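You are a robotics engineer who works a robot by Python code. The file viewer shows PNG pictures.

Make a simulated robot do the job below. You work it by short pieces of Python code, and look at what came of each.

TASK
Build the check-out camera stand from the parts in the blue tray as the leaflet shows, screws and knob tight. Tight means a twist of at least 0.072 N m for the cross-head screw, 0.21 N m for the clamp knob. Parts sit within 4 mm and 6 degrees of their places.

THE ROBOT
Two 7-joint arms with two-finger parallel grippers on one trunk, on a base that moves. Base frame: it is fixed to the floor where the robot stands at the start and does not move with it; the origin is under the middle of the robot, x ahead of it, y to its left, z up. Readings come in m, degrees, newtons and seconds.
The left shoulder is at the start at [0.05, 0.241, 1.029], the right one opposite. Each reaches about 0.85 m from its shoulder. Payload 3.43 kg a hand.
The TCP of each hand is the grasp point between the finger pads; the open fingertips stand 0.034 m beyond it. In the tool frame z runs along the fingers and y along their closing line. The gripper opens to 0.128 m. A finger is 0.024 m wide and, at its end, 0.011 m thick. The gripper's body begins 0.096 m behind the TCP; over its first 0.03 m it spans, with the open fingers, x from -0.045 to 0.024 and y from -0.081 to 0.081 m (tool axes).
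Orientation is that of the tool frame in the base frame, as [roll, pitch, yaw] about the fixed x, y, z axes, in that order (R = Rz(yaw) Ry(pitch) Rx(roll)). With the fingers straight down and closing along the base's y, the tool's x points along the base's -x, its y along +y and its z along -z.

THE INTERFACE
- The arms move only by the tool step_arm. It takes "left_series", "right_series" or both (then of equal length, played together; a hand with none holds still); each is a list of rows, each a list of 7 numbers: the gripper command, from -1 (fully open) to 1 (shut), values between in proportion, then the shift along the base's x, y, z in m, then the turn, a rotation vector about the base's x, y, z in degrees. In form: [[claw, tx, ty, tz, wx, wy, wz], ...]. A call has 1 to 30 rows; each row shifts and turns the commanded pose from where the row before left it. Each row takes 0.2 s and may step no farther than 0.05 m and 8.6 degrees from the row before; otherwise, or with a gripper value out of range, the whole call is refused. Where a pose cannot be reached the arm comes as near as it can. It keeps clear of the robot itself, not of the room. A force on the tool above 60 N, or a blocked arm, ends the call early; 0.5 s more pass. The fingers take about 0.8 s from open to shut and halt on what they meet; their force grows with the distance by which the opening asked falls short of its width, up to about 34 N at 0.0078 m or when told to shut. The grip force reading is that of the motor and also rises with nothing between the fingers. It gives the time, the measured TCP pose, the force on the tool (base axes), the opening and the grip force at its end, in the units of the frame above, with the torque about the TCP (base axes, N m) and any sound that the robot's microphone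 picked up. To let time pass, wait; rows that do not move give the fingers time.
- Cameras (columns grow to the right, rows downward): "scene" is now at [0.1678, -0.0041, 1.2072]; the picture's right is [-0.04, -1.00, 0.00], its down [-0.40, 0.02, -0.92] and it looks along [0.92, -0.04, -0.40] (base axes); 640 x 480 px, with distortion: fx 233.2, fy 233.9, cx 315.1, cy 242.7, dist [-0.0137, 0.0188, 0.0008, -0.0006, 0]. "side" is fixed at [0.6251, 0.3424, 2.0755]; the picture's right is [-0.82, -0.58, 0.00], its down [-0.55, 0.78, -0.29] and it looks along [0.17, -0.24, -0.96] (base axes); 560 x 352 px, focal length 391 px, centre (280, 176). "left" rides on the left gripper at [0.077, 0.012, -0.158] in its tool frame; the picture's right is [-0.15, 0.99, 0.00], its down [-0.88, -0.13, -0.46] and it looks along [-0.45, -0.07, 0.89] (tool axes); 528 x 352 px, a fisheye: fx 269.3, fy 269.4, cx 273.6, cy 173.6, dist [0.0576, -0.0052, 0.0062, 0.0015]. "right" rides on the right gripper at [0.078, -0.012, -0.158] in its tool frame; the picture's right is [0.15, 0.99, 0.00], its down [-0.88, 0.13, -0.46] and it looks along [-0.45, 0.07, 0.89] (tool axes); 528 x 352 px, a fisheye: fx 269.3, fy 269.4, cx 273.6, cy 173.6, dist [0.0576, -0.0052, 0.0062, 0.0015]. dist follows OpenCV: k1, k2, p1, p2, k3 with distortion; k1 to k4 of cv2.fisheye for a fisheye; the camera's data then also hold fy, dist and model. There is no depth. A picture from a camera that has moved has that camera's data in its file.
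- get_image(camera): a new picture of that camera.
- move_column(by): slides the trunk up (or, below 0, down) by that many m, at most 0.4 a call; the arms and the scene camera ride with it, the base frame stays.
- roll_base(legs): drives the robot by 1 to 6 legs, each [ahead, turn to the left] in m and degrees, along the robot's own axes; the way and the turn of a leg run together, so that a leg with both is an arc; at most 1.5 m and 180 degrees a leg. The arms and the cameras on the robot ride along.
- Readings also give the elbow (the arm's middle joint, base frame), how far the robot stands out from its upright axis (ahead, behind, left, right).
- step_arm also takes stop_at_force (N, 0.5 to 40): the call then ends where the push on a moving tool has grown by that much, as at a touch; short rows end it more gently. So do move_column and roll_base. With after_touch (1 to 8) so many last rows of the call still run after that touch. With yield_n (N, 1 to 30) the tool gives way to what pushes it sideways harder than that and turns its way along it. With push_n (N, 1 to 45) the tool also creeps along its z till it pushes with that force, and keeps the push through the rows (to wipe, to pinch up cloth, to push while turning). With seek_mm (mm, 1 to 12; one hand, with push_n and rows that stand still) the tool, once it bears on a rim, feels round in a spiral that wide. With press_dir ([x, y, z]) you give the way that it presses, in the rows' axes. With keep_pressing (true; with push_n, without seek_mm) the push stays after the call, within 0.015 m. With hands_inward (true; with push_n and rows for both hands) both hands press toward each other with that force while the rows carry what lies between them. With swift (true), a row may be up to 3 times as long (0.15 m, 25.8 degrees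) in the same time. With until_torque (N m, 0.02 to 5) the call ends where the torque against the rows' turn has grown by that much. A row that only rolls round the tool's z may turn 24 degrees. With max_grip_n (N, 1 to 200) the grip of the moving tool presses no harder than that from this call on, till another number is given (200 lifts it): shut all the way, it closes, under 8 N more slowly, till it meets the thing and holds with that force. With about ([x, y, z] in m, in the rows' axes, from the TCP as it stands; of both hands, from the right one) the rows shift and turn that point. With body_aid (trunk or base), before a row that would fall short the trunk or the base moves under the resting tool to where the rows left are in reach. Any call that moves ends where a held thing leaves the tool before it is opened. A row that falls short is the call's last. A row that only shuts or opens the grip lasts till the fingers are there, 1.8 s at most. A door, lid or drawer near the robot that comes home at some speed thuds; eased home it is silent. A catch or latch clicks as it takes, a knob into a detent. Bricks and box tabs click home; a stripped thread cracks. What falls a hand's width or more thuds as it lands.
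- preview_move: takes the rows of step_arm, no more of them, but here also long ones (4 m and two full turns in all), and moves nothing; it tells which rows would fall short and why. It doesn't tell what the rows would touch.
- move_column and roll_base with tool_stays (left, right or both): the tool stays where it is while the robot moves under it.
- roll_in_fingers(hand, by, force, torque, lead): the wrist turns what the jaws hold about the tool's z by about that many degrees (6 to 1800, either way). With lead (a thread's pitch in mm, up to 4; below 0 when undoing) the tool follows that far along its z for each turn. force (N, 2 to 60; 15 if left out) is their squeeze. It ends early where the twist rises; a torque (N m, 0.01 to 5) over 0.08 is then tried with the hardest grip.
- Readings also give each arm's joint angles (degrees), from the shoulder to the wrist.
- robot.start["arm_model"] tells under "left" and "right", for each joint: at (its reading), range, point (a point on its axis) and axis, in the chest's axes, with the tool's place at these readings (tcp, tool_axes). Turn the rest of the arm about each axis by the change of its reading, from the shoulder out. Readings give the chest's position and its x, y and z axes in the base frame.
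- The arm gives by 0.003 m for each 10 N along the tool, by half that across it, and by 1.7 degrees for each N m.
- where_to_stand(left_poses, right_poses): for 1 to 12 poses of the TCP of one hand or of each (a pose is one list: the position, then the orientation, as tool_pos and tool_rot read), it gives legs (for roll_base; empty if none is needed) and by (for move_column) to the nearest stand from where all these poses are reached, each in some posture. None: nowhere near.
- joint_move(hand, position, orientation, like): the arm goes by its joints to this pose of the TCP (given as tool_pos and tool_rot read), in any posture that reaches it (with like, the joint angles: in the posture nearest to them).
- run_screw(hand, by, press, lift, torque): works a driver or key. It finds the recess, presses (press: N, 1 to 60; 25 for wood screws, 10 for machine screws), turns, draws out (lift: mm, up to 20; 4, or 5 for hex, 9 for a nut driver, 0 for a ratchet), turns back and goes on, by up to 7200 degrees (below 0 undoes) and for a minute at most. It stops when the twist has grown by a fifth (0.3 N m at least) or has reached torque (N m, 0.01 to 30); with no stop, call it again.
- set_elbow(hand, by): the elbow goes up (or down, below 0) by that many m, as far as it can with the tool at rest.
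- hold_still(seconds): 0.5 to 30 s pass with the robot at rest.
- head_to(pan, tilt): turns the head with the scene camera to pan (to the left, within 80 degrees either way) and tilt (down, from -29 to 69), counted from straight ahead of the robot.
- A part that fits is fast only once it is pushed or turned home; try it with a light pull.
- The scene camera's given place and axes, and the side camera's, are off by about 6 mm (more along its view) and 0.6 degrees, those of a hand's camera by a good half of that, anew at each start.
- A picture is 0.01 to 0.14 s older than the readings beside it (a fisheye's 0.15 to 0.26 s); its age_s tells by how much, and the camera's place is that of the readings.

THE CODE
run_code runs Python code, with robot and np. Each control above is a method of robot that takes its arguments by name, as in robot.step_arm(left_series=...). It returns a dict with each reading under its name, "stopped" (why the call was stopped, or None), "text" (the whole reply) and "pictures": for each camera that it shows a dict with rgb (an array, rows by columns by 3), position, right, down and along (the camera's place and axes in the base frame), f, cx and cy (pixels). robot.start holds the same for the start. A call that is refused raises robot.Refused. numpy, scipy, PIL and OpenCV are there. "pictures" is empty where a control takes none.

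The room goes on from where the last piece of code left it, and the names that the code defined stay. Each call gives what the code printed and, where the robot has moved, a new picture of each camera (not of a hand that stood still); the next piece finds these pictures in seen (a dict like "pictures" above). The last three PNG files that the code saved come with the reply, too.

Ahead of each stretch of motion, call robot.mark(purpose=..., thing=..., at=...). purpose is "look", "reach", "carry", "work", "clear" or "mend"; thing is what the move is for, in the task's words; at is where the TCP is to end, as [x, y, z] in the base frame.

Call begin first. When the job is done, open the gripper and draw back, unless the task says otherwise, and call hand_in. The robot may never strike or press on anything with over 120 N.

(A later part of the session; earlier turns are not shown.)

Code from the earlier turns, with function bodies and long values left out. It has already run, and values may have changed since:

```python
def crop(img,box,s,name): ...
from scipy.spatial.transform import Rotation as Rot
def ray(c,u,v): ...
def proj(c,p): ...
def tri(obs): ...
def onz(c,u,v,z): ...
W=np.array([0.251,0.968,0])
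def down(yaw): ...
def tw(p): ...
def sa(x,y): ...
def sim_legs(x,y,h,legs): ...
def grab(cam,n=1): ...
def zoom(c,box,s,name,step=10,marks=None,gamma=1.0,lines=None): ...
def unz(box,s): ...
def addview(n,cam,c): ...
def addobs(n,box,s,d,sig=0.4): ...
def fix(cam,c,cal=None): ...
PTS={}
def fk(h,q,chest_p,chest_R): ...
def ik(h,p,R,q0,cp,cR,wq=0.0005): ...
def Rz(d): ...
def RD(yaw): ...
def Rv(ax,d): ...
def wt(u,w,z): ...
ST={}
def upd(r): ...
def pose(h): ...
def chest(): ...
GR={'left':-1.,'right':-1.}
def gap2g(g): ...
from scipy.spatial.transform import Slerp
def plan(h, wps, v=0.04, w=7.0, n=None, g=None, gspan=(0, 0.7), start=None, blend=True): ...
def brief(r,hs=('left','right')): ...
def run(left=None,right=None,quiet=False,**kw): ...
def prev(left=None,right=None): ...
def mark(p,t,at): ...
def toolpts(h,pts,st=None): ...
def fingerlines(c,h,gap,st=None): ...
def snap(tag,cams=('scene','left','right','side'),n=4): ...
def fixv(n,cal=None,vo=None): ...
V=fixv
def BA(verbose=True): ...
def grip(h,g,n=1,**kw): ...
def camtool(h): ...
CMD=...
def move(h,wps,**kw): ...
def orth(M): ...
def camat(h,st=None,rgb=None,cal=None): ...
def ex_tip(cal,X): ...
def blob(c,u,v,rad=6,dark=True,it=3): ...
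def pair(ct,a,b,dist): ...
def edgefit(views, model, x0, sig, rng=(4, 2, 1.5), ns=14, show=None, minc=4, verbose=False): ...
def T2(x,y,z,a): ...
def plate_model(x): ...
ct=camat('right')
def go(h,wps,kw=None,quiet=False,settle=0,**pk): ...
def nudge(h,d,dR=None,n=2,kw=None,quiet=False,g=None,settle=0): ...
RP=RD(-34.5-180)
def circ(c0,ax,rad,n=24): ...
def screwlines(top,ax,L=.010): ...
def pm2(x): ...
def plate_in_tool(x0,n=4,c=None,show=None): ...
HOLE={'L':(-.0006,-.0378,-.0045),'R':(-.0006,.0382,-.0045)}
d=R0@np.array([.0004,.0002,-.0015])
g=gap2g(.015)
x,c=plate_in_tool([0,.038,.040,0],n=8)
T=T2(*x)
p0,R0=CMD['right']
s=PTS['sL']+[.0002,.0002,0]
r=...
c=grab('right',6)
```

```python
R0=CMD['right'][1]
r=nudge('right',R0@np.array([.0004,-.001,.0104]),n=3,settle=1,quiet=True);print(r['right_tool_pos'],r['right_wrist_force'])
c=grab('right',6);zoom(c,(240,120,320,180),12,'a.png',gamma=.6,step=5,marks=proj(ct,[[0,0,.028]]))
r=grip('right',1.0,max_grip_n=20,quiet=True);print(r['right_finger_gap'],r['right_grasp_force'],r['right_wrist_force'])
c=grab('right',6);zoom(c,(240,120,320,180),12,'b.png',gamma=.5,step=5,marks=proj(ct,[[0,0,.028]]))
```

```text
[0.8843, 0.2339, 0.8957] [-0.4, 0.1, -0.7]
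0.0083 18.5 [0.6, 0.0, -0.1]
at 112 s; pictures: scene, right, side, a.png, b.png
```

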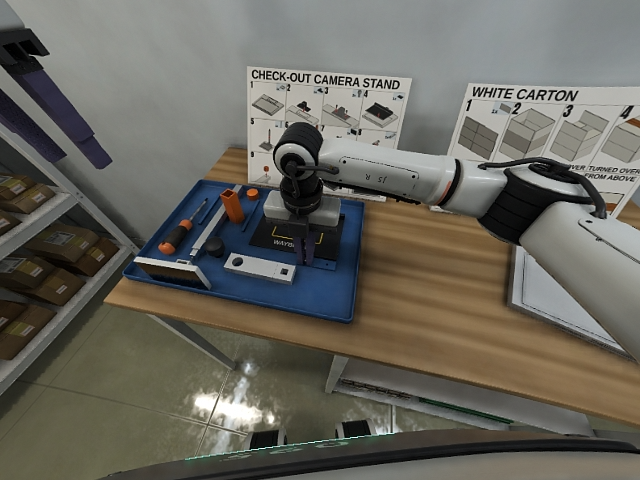

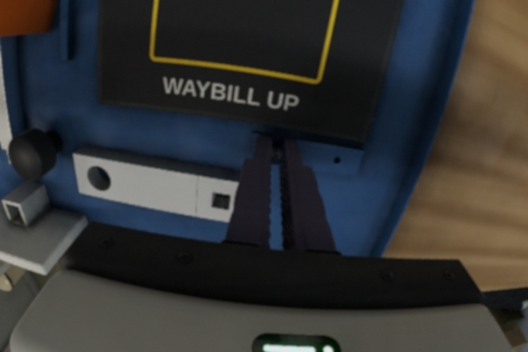

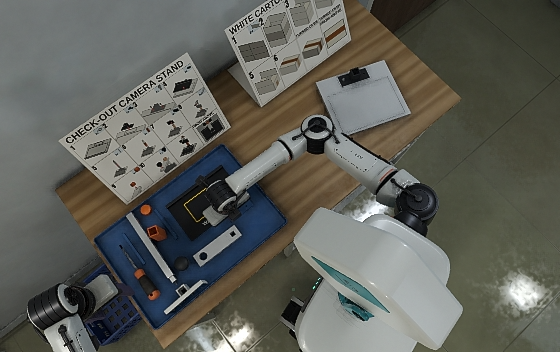

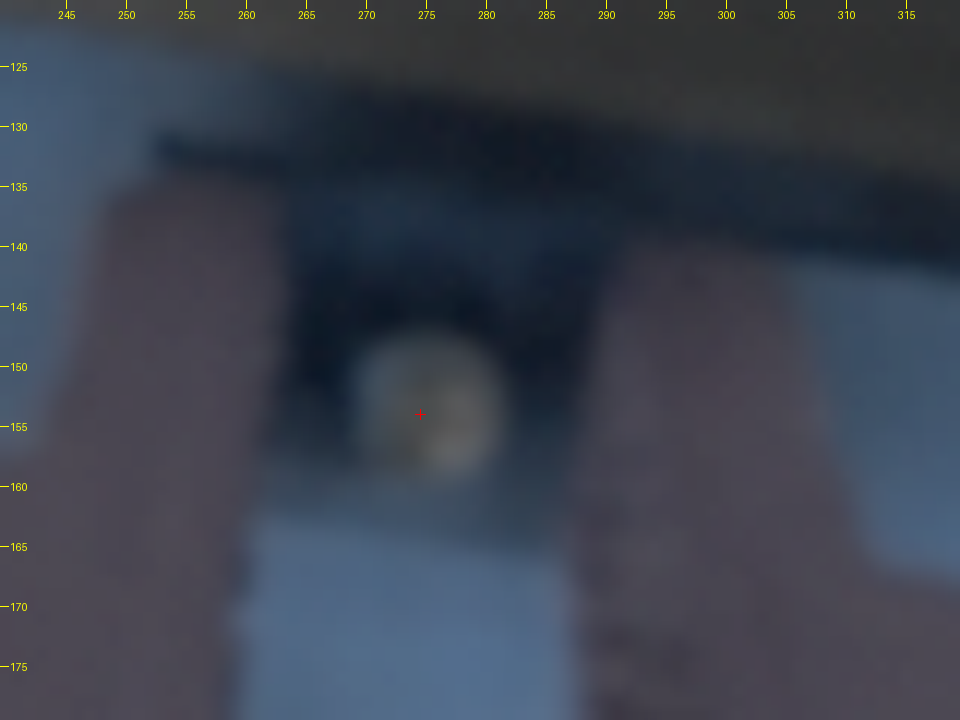

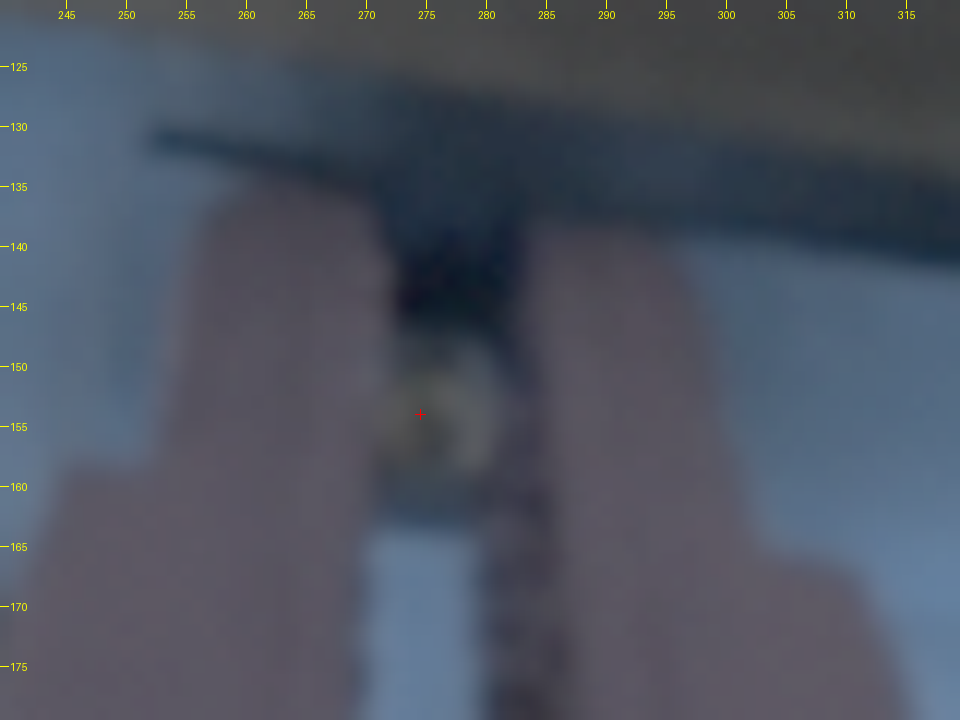

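```python
HL=np.array([.859,-.3622]);HR=HL+(RP@np.array([0,.076,0]))[:2];print(HR)
mark('carry','second cross-head screw to the foot',[*HR,.908])
p0,R0=CMD['right']
rows=plan('right',[(p0+[0,0,.014],R0)],start=CMD['right'],n=3)
st=(p0+[0,0,.014],R0);wps=[(p0+[0,-.02,.06],R0),(np.array([*(HR+[.012,.03]),.972]),RP),(np.array([*HR,.965]),RP),(np.array([*HR,.945]),RP)]
rows+=plan('right',wps,start=st,v=.036)
rows+=plan('right',[(np.array([*HR,.921]),RP)],start=wps[-1],n=4)+[[1.,0,0,0,0,0,0]]*3
r=run(right=rows);CMD['right']=(np.array([*HR,.921]),RP)
TIP=np.array([0,0,.042])
x,c=plate_in_tool([0,-.038,.053,0],n=8);print(x);T=T2(*x);print(T(*HOLE['R'])-TIP)
zoom(c,(165,100,320,185),9,'a.png',gamma=.5,step=5,marks=proj(ct,[T(*HOLE['R']),T(*HOLE['L'])-[0,0,.0075]]))
```

```text
[ 0.816  -0.4248]
t 119.4
right: p [0.8158, -0.4243, 0.9226] tw [ 0.8962 -0.206   0.9226] rot [179.7, 0.0, -34.6] F [0.6, 0.5, 1.6] T [0.0, -0.01, -0.02] gap 0.0083 gf 18.2
   q [67.1, 84.4, -67.7, 64.3, -92.2, 88.7, 15.6] elbow [0.5418, -0.3079, 1.1669]
right joints allow a turn about the tool's z of: [150.0, -180.0]
stops so far: 1
[ 0.0005 -0.0384  0.0546  0.027 ]
[-0.0001 -0.0002  0.0081]
at 119 s; pictures: scene, right, side, a.png
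```

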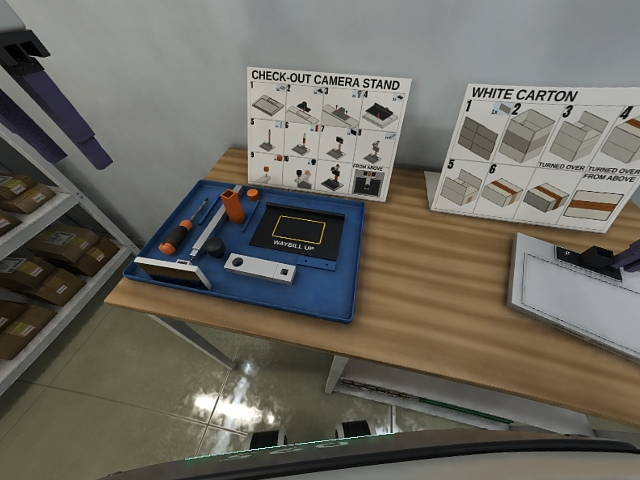

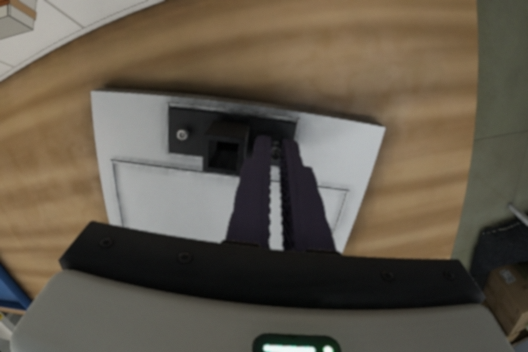

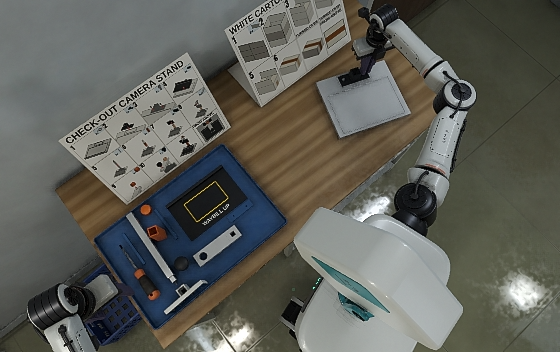

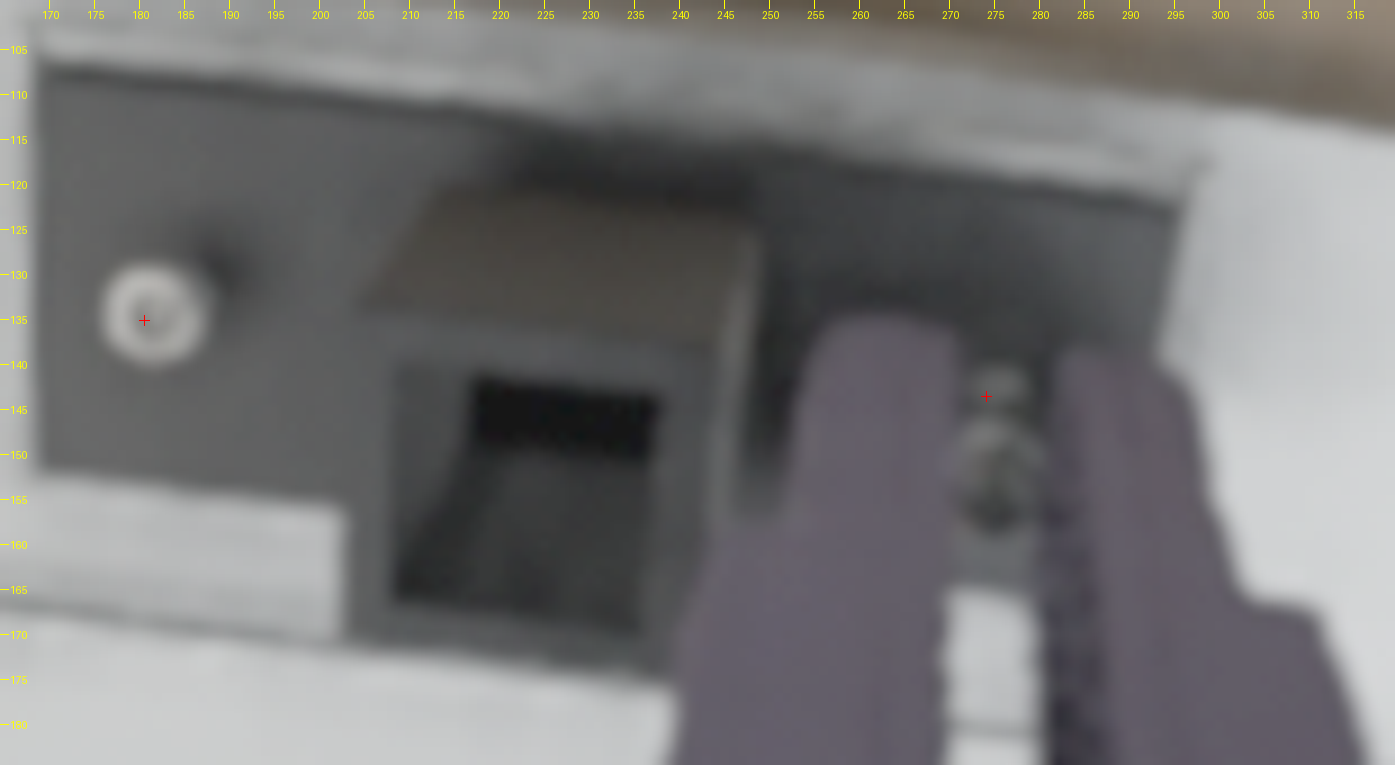

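```python
R0=CMD['right'][1];g=GR['right']
mark('work','second cross-head screw into its hole',[*HR,.908])
d=R0@np.array([-.0002,.0002,0])
rows=[[g,d[0],d[1],-.002,0,0,0]]+[[g,0,0,-.002,0,0,0]]*2+[[g,0,0,-.001,0,0,0]]*10
r=run(right=[[float(v) for v in q] for q in rows],stop_at_force=2.5)
p0=CMD['right'][0]+d;p0[2]=r['right_tool_pos'][2];CMD['right']=(p0,R0)
x,c=plate_in_tool([0,-.038,r['right_tool_pos'][2]-.868,0]);print(x);T=T2(*x);print(T(*HOLE['R'])-TIP)
zoom(c,(165,100,320,185),9,'a.png',gamma=.5,step=5,marks=proj(ct,[T(*HOLE['R']),T(*HOLE['L'])-[0,0,.0075]]))
```

```text
t 122.3
right: p [0.816, -0.4253, 0.9096] tw [ 0.8966 -0.2069  0.9096] rot [179.7, -0.1, -34.6] F [0.0, 0.9, 0.5] T [0.04, -0.02, 0.0] gap 0.0083 gf 17.9
   q [65.5, 83.9, -68.4, 63.6, -91.5, 86.5, 15.3] elbow [0.5422, -0.3064, 1.1638]
right joints allow a turn about the tool's z of: [150.0, -180.0]
stops so far: 1
stopped in row 12 (right hand): the force on the tool changed by as much as was asked; the commanded pose now lies on the row's line, as far along as the tool got
[-0.0009 -0.0384  0.0408  0.0202]
[-0.0015 -0.0002 -0.0057]
at 122 s; pictures: scene, right, side, a.png
```

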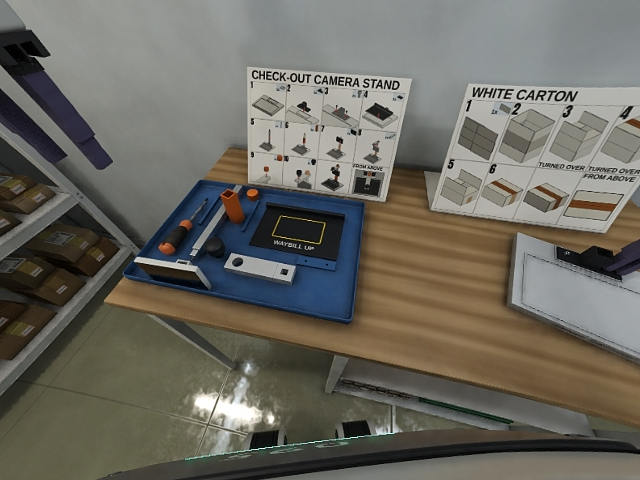

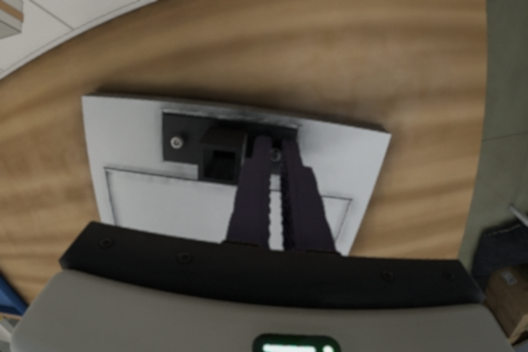

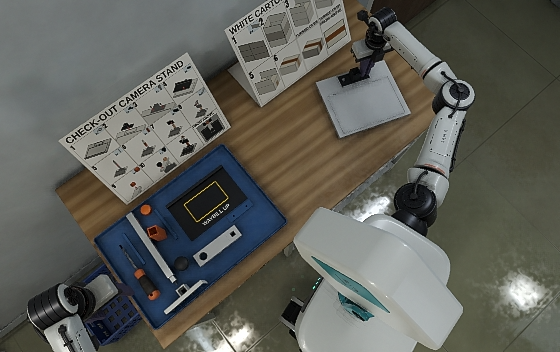

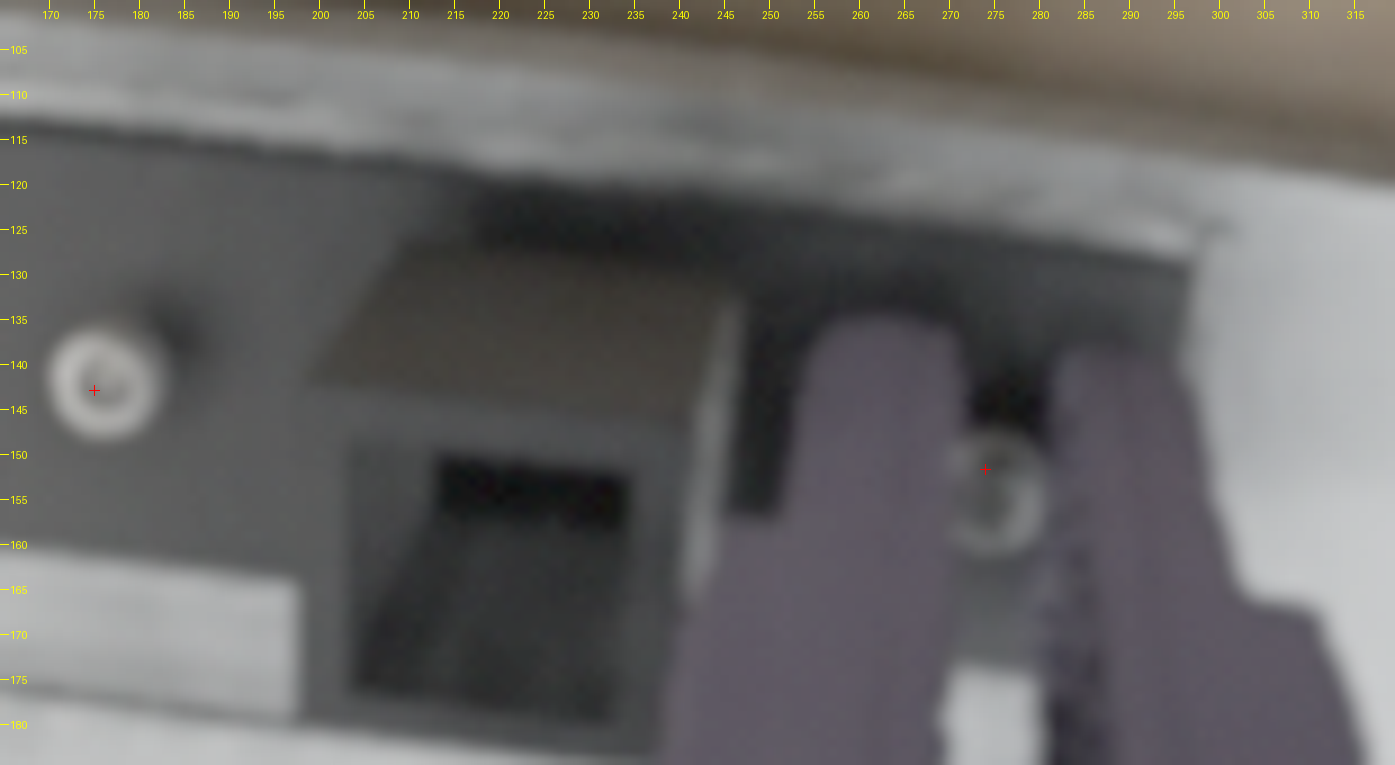

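```python
R0=CMD['right'][1]
d=R0@np.array([-.001,0,-.0003]);g=gap2g(.015)
r=run(right=[[g,0,0,0,0,0,0],[g,*map(float,d),0,0,0],[g,0,0,0,0,0,0],[g,0,0,0,0,0,0]],quiet=True)
CMD['right']=(CMD['right'][0]+d,R0)
x,c=plate_in_tool([0,-.038,.041,0]);T=T2(*x);e=T(*HOLE['R']);print(e,r['right_tool_pos'])
zoom(c,(250,125,310,175),14,'a.png',gamma=.5,step=5,lines=[proj(ct,l) for l in screwlines(e-[0,0,.008],[0,0,1])[:2]])
if np.hypot(*e[:2])<.0011:
    mark('work','start the second cross-head screw by hand',[*HR,.908])
    r=upd(robot.roll_in_fingers(hand='right',by=360,force=12,torque=0.04,lead=0.8));brief(r,['right'])
    x,c=plate_in_tool([0,-.038,.040,0]);T=T2(*x);e=T(*HOLE['R']);print(e)
    zoom(c,(250,125,310,175),14,'b.png',gamma=.5,step=5,lines=[proj(ct,l) for l in screwlines(e-[0,0,.008],[0,0,1])[:2]])
```

```text
[-0.0004 -0.001   0.0363] [0.8166, -0.4248, 0.9085]
t 148.3
right: p [0.8179, -0.4251, 0.9084] tw [ 0.8984 -0.2062  0.9084] rot [179.8, 0.3, -34.5] F [-0.4, -0.5, 1.2] T [0.0, -0.03, -0.01] gap 0.0152 gf 0.1
   q [50.9, 82.7, -50.6, 63.1, -94.5, 88.7, 14.9] elbow [0.5417, -0.309, 1.1558]
stops so far: 1
fingers rolled: 360.0
strokes: 4
[-0.0011  0.0002  0.0359]
at 148 s; pictures: scene, right, side, a.png, b.png
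```

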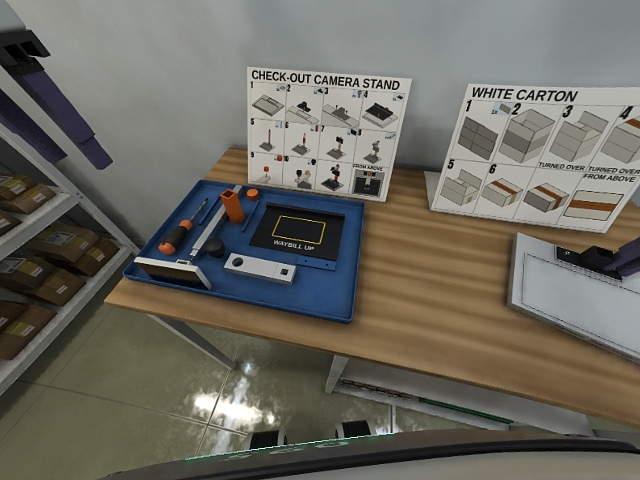

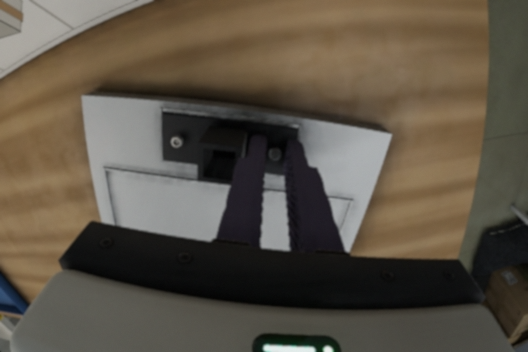

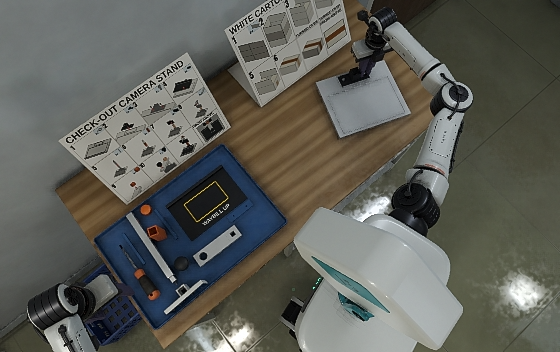

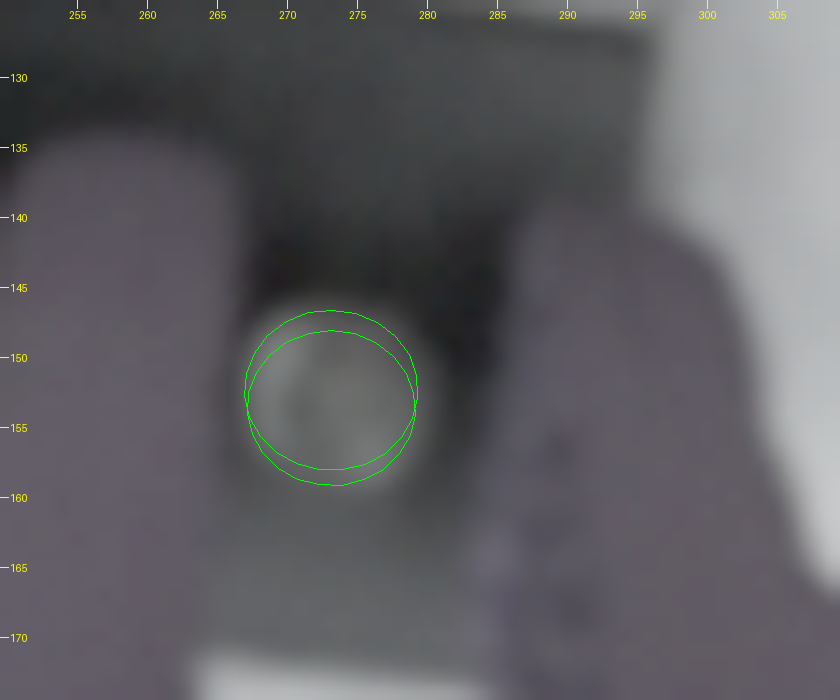

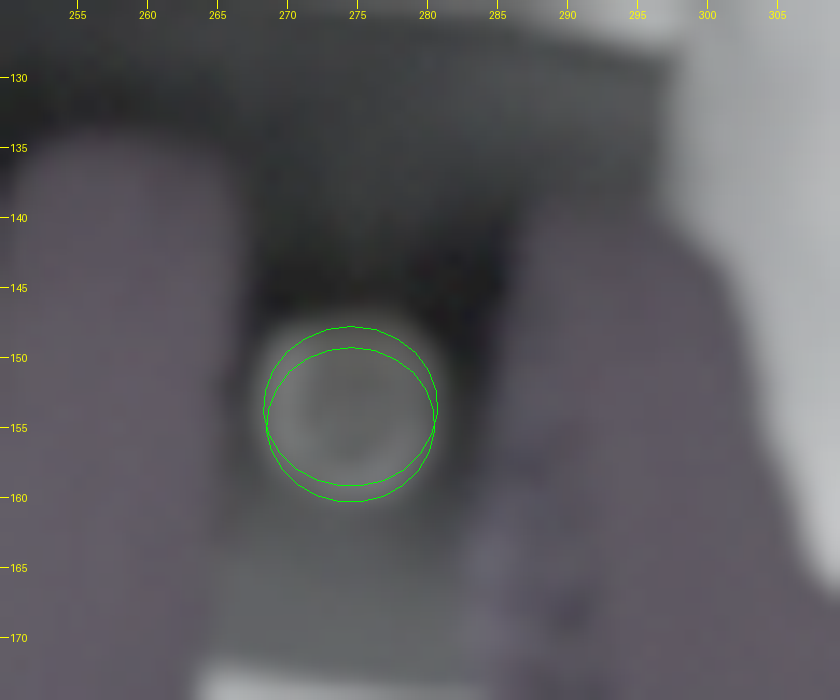

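```python
CMD['right']=pose('right');GR['right']=gap2g(.015)
snap('15',('left','scene','side'),n=6)
zoom(V('left15'),(195,75,310,215),8,'a.png',gamma=.7,step=5)
zoom(V('scene15'),(145,185,225,265),13,'b.png',gamma=.7,step=5)
zoom(V('side15'),(105,230,180,310),13,'c.png',gamma=.7,step=5)
print(pose('left'))
```

```text
(array([0.9374, 0.5834, 1.1278]), array([[-0.9686,  0.2487,  0.0008],
       [ 0.2487,  0.9686, -0.0038],
       [-0.0017, -0.0035, -1.    ]]))
at 148 s; pictures: a.png, b.png, c.png
```

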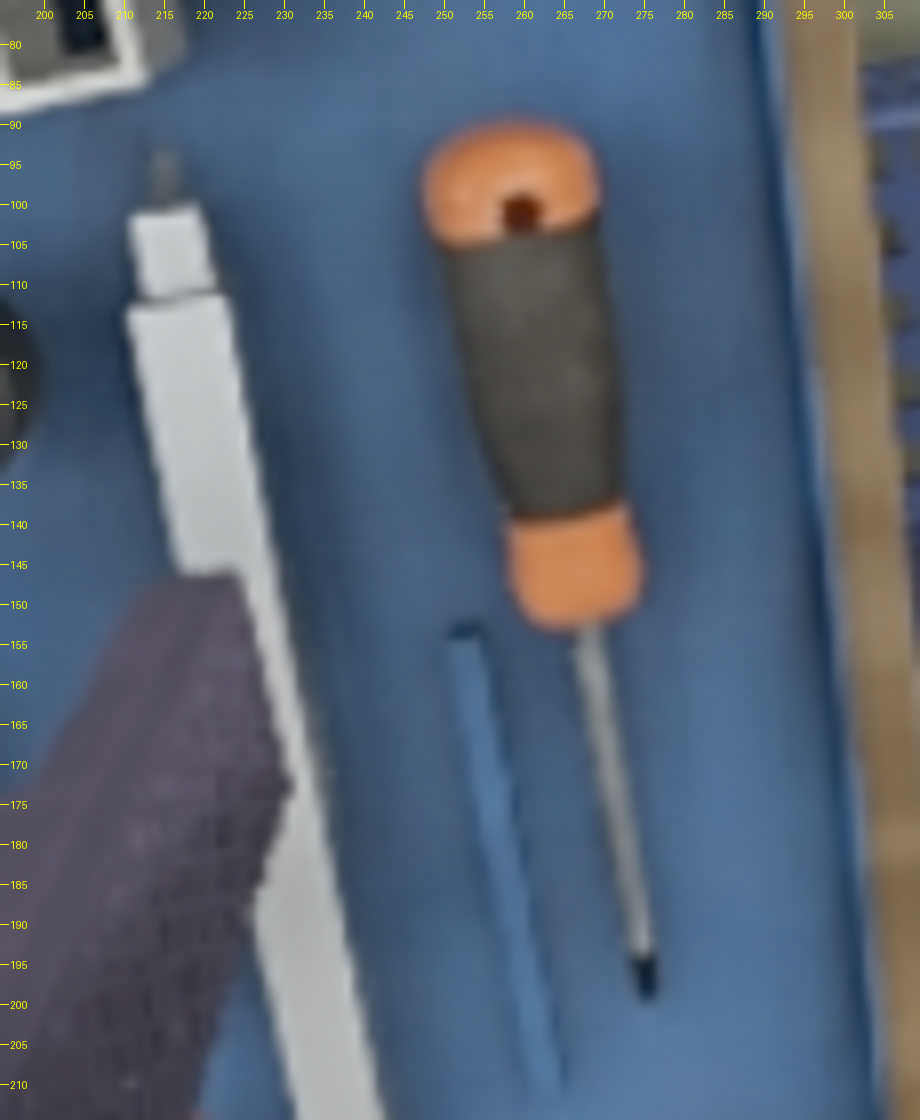

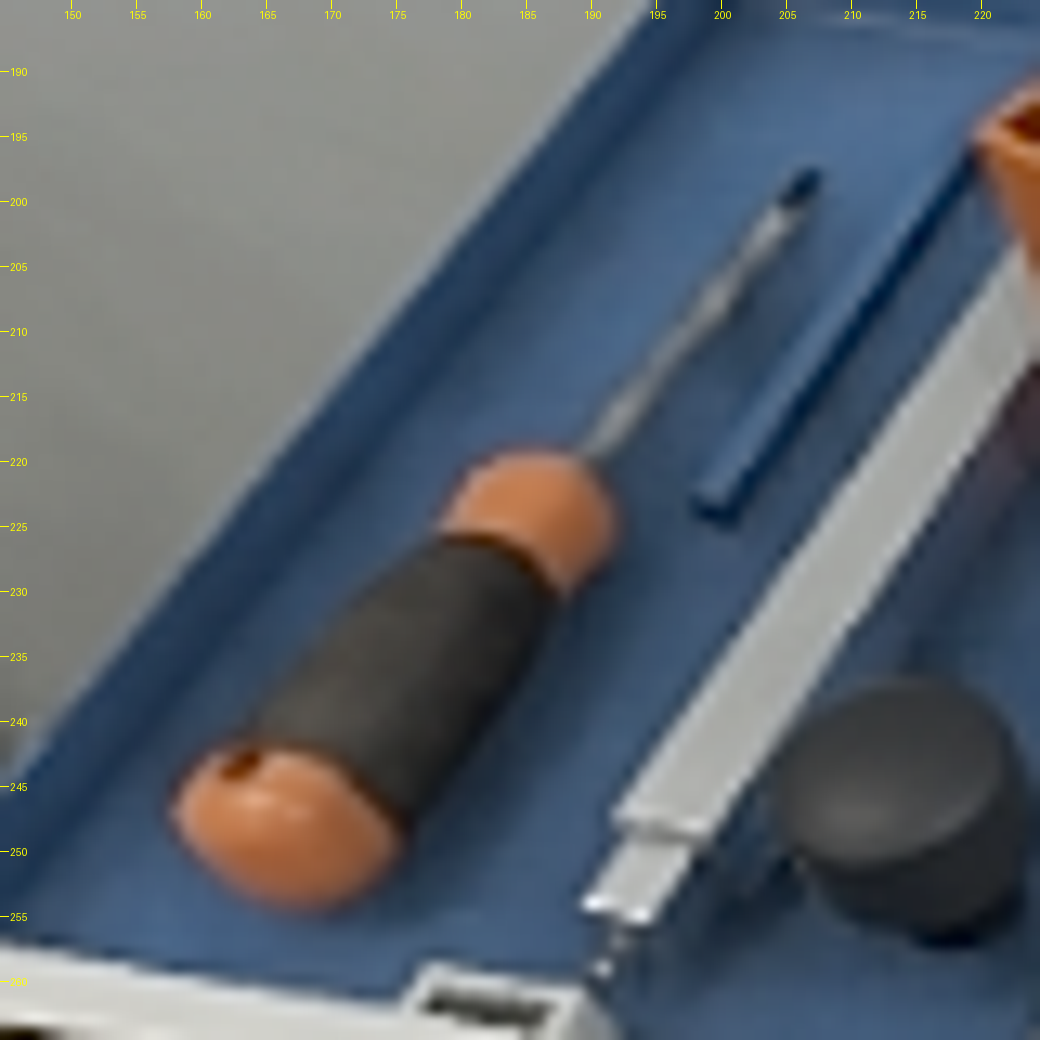

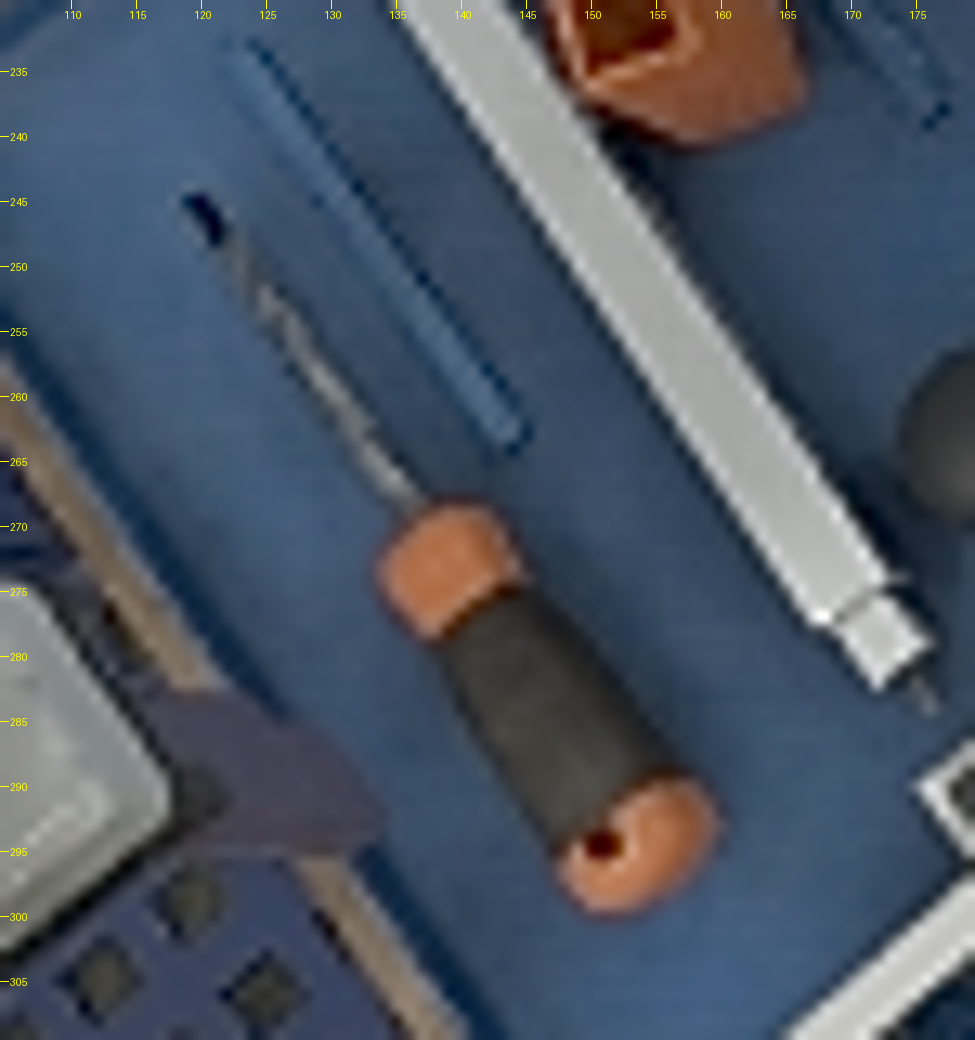

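```python
fl=unz((195,75),8);fs=unz((145,185),13);fd=unz((105,230),13)
D={}
for k,(a,b,c_) in dict(tip=((649,1001),(815,170),(190,195)),hole=((521,214),(241,765),(601,845)),collar=((576,568),(530,520),(451,568)),cap=((511,185),(288,828),(638,845)),root=((588,628),(590,462),(415,505)),stud=((163,150),(598,980),(932,712))).items():
    D[k],e=tri([(V('left15'),*fl(*a)),(V('scene15'),*fs(*b)),(V('side15'),*fd(*c_))]);print(k,tw(D[k]),e)
cl=V('left15')
for a,b,z in[((422,190),(600,180),.874),((445,290),(608,280),.874),((472,400),(622,390),.873),((506,520),(626,505),.872),((510,580),(643,565),.872),((515,120),(588,628),.874)]:
    A,B=onz(cl,*fl(*a),z),onz(cl,*fl(*b),z);print(tw((A+B)/2),np.linalg.norm(A-B),tw(A),tw(B))
```

```text
tip [0.9521 0.7725 0.8617] [0.0005, 0.0003, 0.0005]
hole [0.7625 0.7763 0.8857] [0.0006, 0.0003, 0.0005]
collar [0.8399 0.7731 0.8678] [0.0016, 0.0005, 0.0011]
cap [0.7599 0.7738 0.8707] [0.0002, 0.0001, 0.0003]
root [0.8574 0.7725 0.8643] [0.0011, 0.0011, 0.0008]
stud [0.7425 0.7066 0.865 ] [0.0001, 0.001, 0.0011]
[0.7593 0.7739 0.874 ] 0.03414699049548908 [0.7577 0.7569 0.874 ] [0.761  0.7909 0.874 ]
[0.7793 0.7736 0.874 ] 0.03175119463935155 [0.7779 0.7578 0.874 ] [0.7807 0.7894 0.874 ]
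[0.8023 0.7738 0.873 ] 0.029832227183004104 [0.8011 0.759  0.873 ] [0.8035 0.7887 0.873 ]
[0.8277 0.7735 0.872 ] 0.02460636386712592 [0.8275 0.7612 0.872 ] [0.8279 0.7858 0.872 ]
[0.8409 0.7736 0.872 ] 0.02754652504394923 [0.8406 0.7598 0.872 ] [0.8413 0.7873 0.872 ]
[0.7999 0.7755 0.874 ] 0.10562876800796307 [0.7471 0.7767 0.874 ] [0.8527 0.7742 0.874 ]
at 148 s; pictures: none, as the robot has not moved
```

```python
print(tw(onz(cl,*fl(465,632),.861)))
def go2(wl,wr,kl={},kr={},settle=0,kw=None,preview=False,quiet=False):
    a=move('left',wl,**kl);b=move('right',wr,**kr);n=max(len(a),len(b))+settle
    a+=[[a[-1][0],0,0,0,0,0,0]]*(n-len(a));b+=[[b[-1][0],0,0,0,0,0,0]]*(n-len(b))
    if preview: return prev(a,b)
    r=run(a,b,quiet=quiet,**(kw or {}))
    for h,w in(('left',wl),('right',wr)):
        CMD[h]=pose(h) if r['stopped'] else (np.array(w[-1][0],float),w[-1][1])
    return r
Z=np.array([0,0,1.])
RLP=Rv(W,2.6)@RD(-14.95)            # left hand at the pick, x along the driver
axp=wt(.836,.7732,.8685)             # point on the driver's axis between the pads
PLP=axp-RLP[:,2]*.0265
print(tw(PLP),RLP[:,0])
dl=Rz(25)@(-W);RLH=np.stack([Z,np.cross(dl,Z),dl],1)
HO=wt(.80,.25,1.05);PLH=HO-dl*.0265
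RRH=RD(-194.5+25)
cp,cR=chest()
q=np.array(ST['left_joint angles'])
for p,R in[(PLP,RLP),(PLH,RLH)]:
    q,e,er,pts=ik('left',p,R,q,cp,cR);print(q.round(),e,er,tw(pts[3]))
q=np.array(ST['right_joint angles'])
for p,R in[(HO+Z*.13,RRH),(HO+Z*.052,RRH)]:
    q,e,er,pts=ik('right',p,R,q,cp,cR);print(q.round(),e,er,tw(pts[3]))
```

```text
[0.8551 0.7469 0.861 ]
[0.8372 0.7732 0.895 ] [-0.9652  0.2577  0.0454]
[  97.   31. -115.   59.  107.  -77.    8.] 8.906909576807762e-07 0.0001263531593881206 [0.5572 0.7965 1.2038]
[ 35.  14. -54. 108.  74. -30. 149.] 5.434080704831049e-06 0.003898112999086251 [0.496  0.6882 0.936 ]
[114.  43. -77.  98. -66. 115.  54.] 1.753098851081697e-06 0.0008132723538141414 [ 0.7313 -0.0101  1.2818]
[107.  47. -81. 108. -72. 107.  55.] 3.099887247318743e-07 0.0001153912549324666 [ 0.7331 -0.0285  1.2466]
at 148 s; pictures: none, as the robot has not moved
```

```python
mark('reach','screwdriver',PLP)
p0,R0=CMD['right']
wl=[(PLP-RLP[:,2]*.08,RLP),(PLP-RLP[:,2]*.028,RLP)]
wr=[(p0+Z*.06,R0),(wt(.84,.10,1.13),RD(-190))]
kl=dict(g=gap2g(.046),v=.025);kr=dict(g=gap2g(.06),gspan=(.4,.9))
go2(wl,wr,kl,kr,preview=True)
r=go2(wl,wr,kl,kr,settle=1)
c=grab('left',4);cL=camat('left',pose('left'),c['rgb'])
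zoom(c,(200,20,360,260),4.5,'a.png',gamma=.7,step=10,lines=[proj(camat('left'),[[x,0,.0545] for x in(-.115,0,.09)])],marks=proj(camat('left'),[[0,0,.0545]]))
```

```text
14 rows: every row is in reach
t 151.7
left: p [1.0066, 0.5348, 0.9209] tw [0.8402 0.7703 0.9209] rot [-179.8, -2.4, 165.0] F [0.1, 0.2, -0.2] T [-0.03, -0.01, 0.02] gap 0.046 gf 0.1
   q [99.9, 31.0, -115.2, 59.4, 108.5, -79.8, 8.0] elbow [0.7393, 0.6323, 1.2138]
right: p [0.8372, -0.115, 1.1308] tw [0.8393 0.0988 1.1308] rot [179.6, -0.2, -10.2] F [0.9, -0.8, 0.8] T [-0.02, -0.02, 0.04] gap 0.0603 gf 0.0
   q [112.8, 66.7, -83.0, 102.0, -74.6, 115.2, 50.9] elbow [0.6209, -0.2734, 1.2352]
left joints allow a turn about the tool's z of: [180.0, -170.0]
right joints allow a turn about the tool's z of: [120.0, -220.0]
stops so far: 1
at 152 s; pictures: scene, right, left, side, a.png
```

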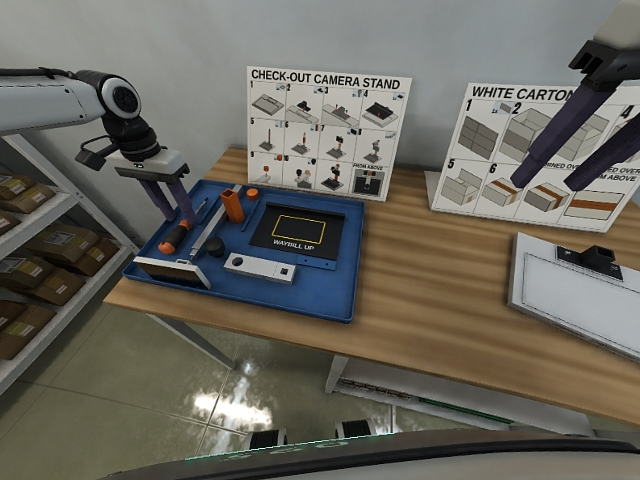

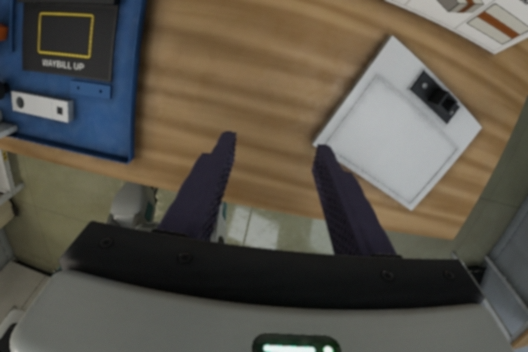

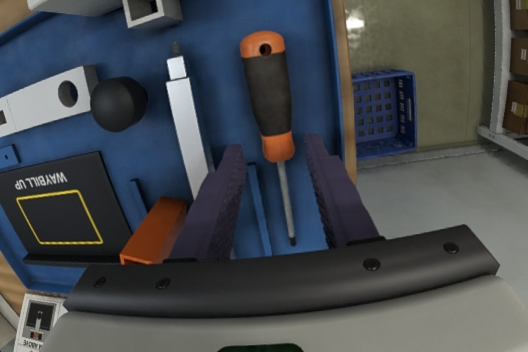

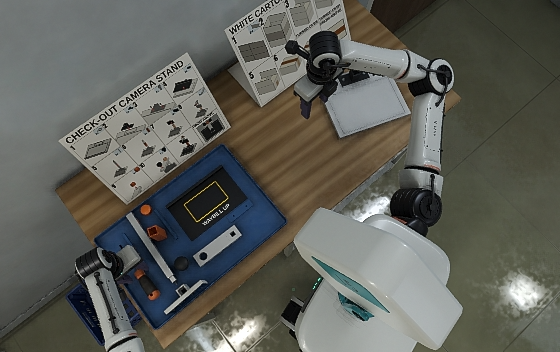

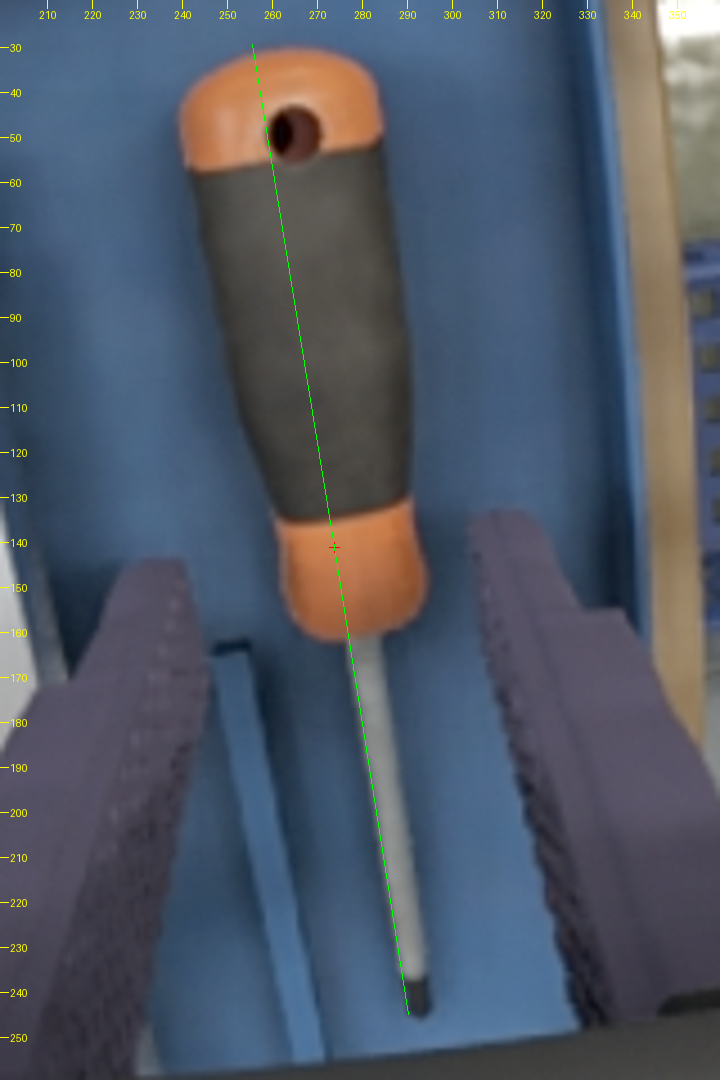

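```python
addview('left16','left',c)
CMD['left']=(pose('left')[0],RLP)
r=go('left',[(PLP,RLP)],n=5,g=gap2g(.04),settle=1)
c=grab('left',4)
zoom(c,(200,10,360,260),3.5,'a.png',gamma=.7,step=10,lines=[proj(camat('left'),[[x,0,.0265] for x in(-.115,0,.09)])],marks=proj(camat('left'),[[0,0,.0265]]))
r=grip('left',1.0)
c=grab('left',4)
zoom(c,(200,10,360,260),3.5,'b.png',gamma=.7,step=10,lines=[proj(camat('left'),[[x,0,.0265] for x in(-.115,0,.09)])],marks=proj(camat('left'),[[0,0,.0265]]))
LPICK=pose('left')
```

```text
t 153.4
left: p [1.0057, 0.5425, 0.8948] tw [0.8374 0.7776 0.8948] rot [-179.8, -2.5, 165.2] F [0.3, -1.2, 0.4] T [0.0, 0.01, 0.03] gap 0.0401 gf 0.0
   q [97.0, 31.4, -115.1, 59.0, 107.3, -77.6, 7.4] elbow [0.7385, 0.6334, 1.2021]
left joints allow a turn about the tool's z of: [180.0, -170.0]
stops so far: 1
t 154.0
left: p [1.0057, 0.5421, 0.8949] tw [0.8375 0.7772 0.8949] rot [-179.8, -2.5, 165.2] F [0.8, -1.0, 0.2] T [-0.01, -0.01, 0.01] gap 0.0266 gf 34.2
   q [97.0, 31.4, -115.1, 59.0, 107.3, -77.5, 7.4] elbow [0.7385, 0.6334, 1.2021]
left joints allow a turn about the tool's z of: [180.0, -170.0]
stops so far: 1
at 154 s; pictures: scene, left, side, a.png, b.png
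```

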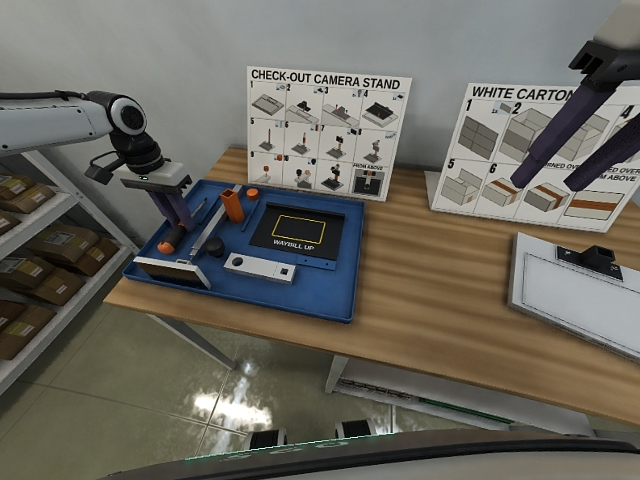

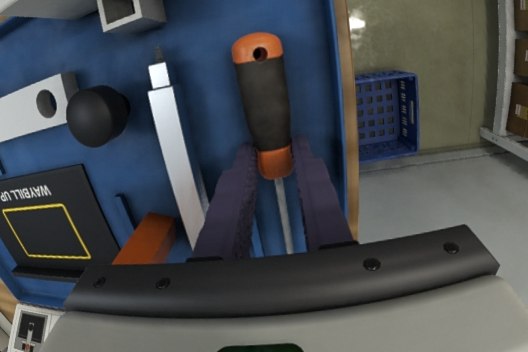

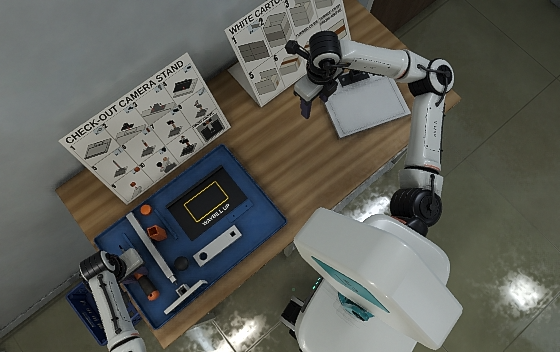

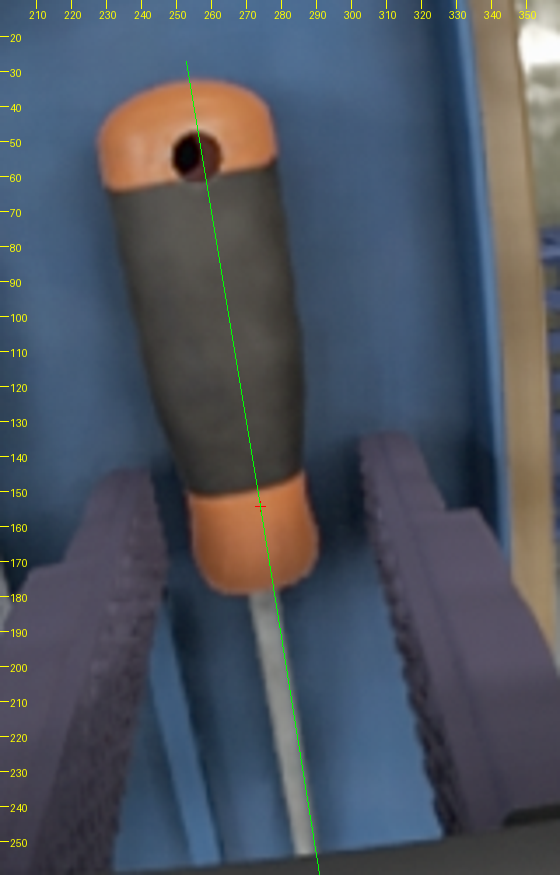

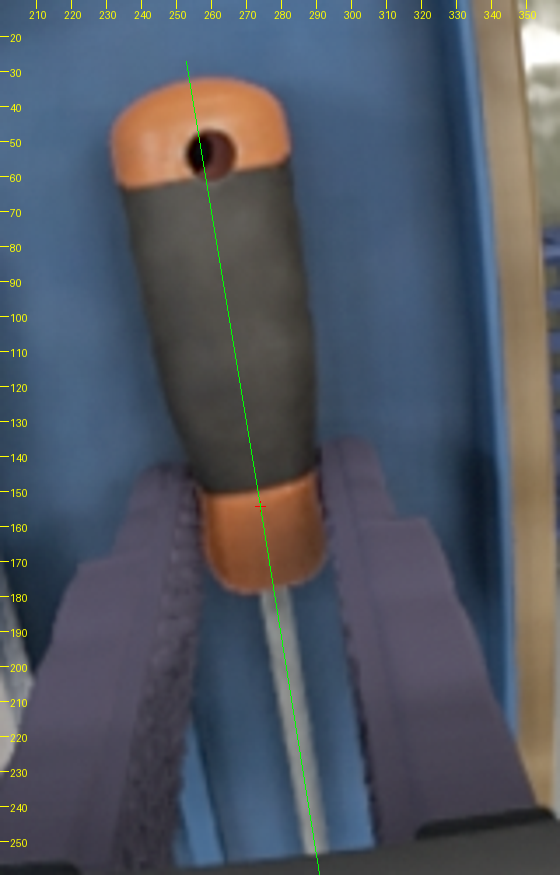

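```python
PLP2=PLP+W*.003;CMD['left']=(PLP2,RLP)
def slerp(A,B,t): return Slerp([0,1],Rot.from_matrix([A,B]))(t).as_matrix()
mark('carry','screwdriver to the right hand',PLH)
wl=[(PLP2+Z*.07,RLP),(wt(.81,.69,1.04),slerp(RLP,RLH,.2)),(PLH,RLH)]
wr=[(HO+Z*.155-W*.03,RRH)]
go2(wl,wr,{},{},preview=True)
print(len(move('left',wl)))
```

```text
28 rows: every row is in reach
28
at 154 s; pictures: scene, side
```

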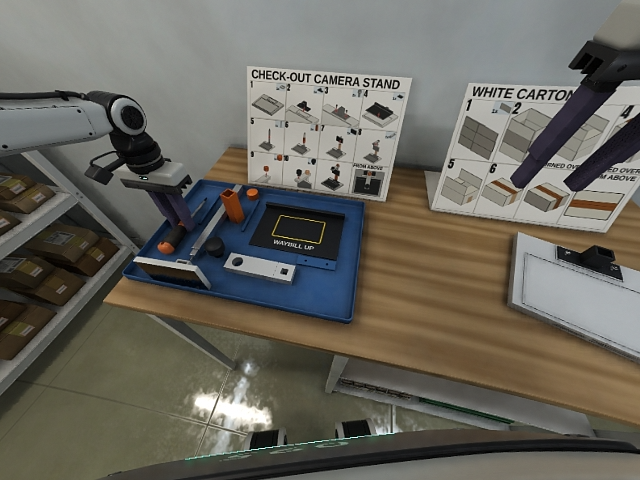

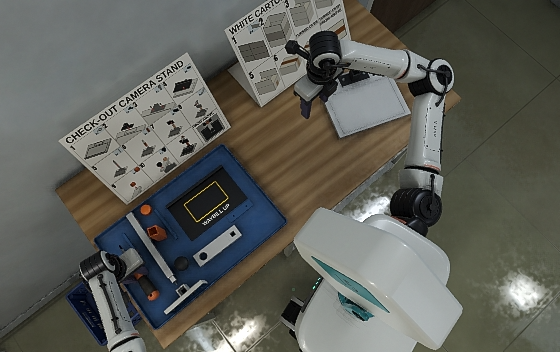

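```python
HO=wt(.80,.25,1.02);PLH=HO-dl*.0265
mark('carry','screwdriver to the right hand',PLH)
wl=[(PLP2+Z*.07,RLP),(wt(.81,.69,1.035),slerp(RLP,RLH,.2)),(PLH,RLH)]
wr=[(HO+Z*.145,RRH)]
r=go2(wl,wr,{},dict(n=26),settle=4)
snap('17',('left','right','scene'),n=5)
```

```text
t 160.6
left: p [0.8318, 0.0669, 1.0195] tw [0.7884 0.2735 1.0195] rot [161.5, -89.8, -60.8] F [1.5, 0.0, -1.5] T [0.03, -0.02, -0.02] gap 0.0266 gf 33.8
   q [60.1, 23.4, -86.4, 106.2, 139.3, 1.3, 102.2] elbow [0.7234, 0.5913, 1.0347]
right: p [0.8356, 0.04, 1.1678] tw [0.7988 0.2485 1.1678] rot [179.9, -0.2, 10.5] F [-0.4, -0.3, 0.6] T [0.03, 0.02, 0.0] gap 0.0603 gf 0.1
   q [125.7, 44.8, -94.3, 101.0, -60.8, 105.3, 50.2] elbow [0.679, -0.2028, 1.3125]
left joints allow a turn about the tool's z of: [340.0, -90.0]
right joints allow a turn about the tool's z of: [140.0, -220.0]
stops so far: 1
at 161 s; pictures: scene, right, left, side
```

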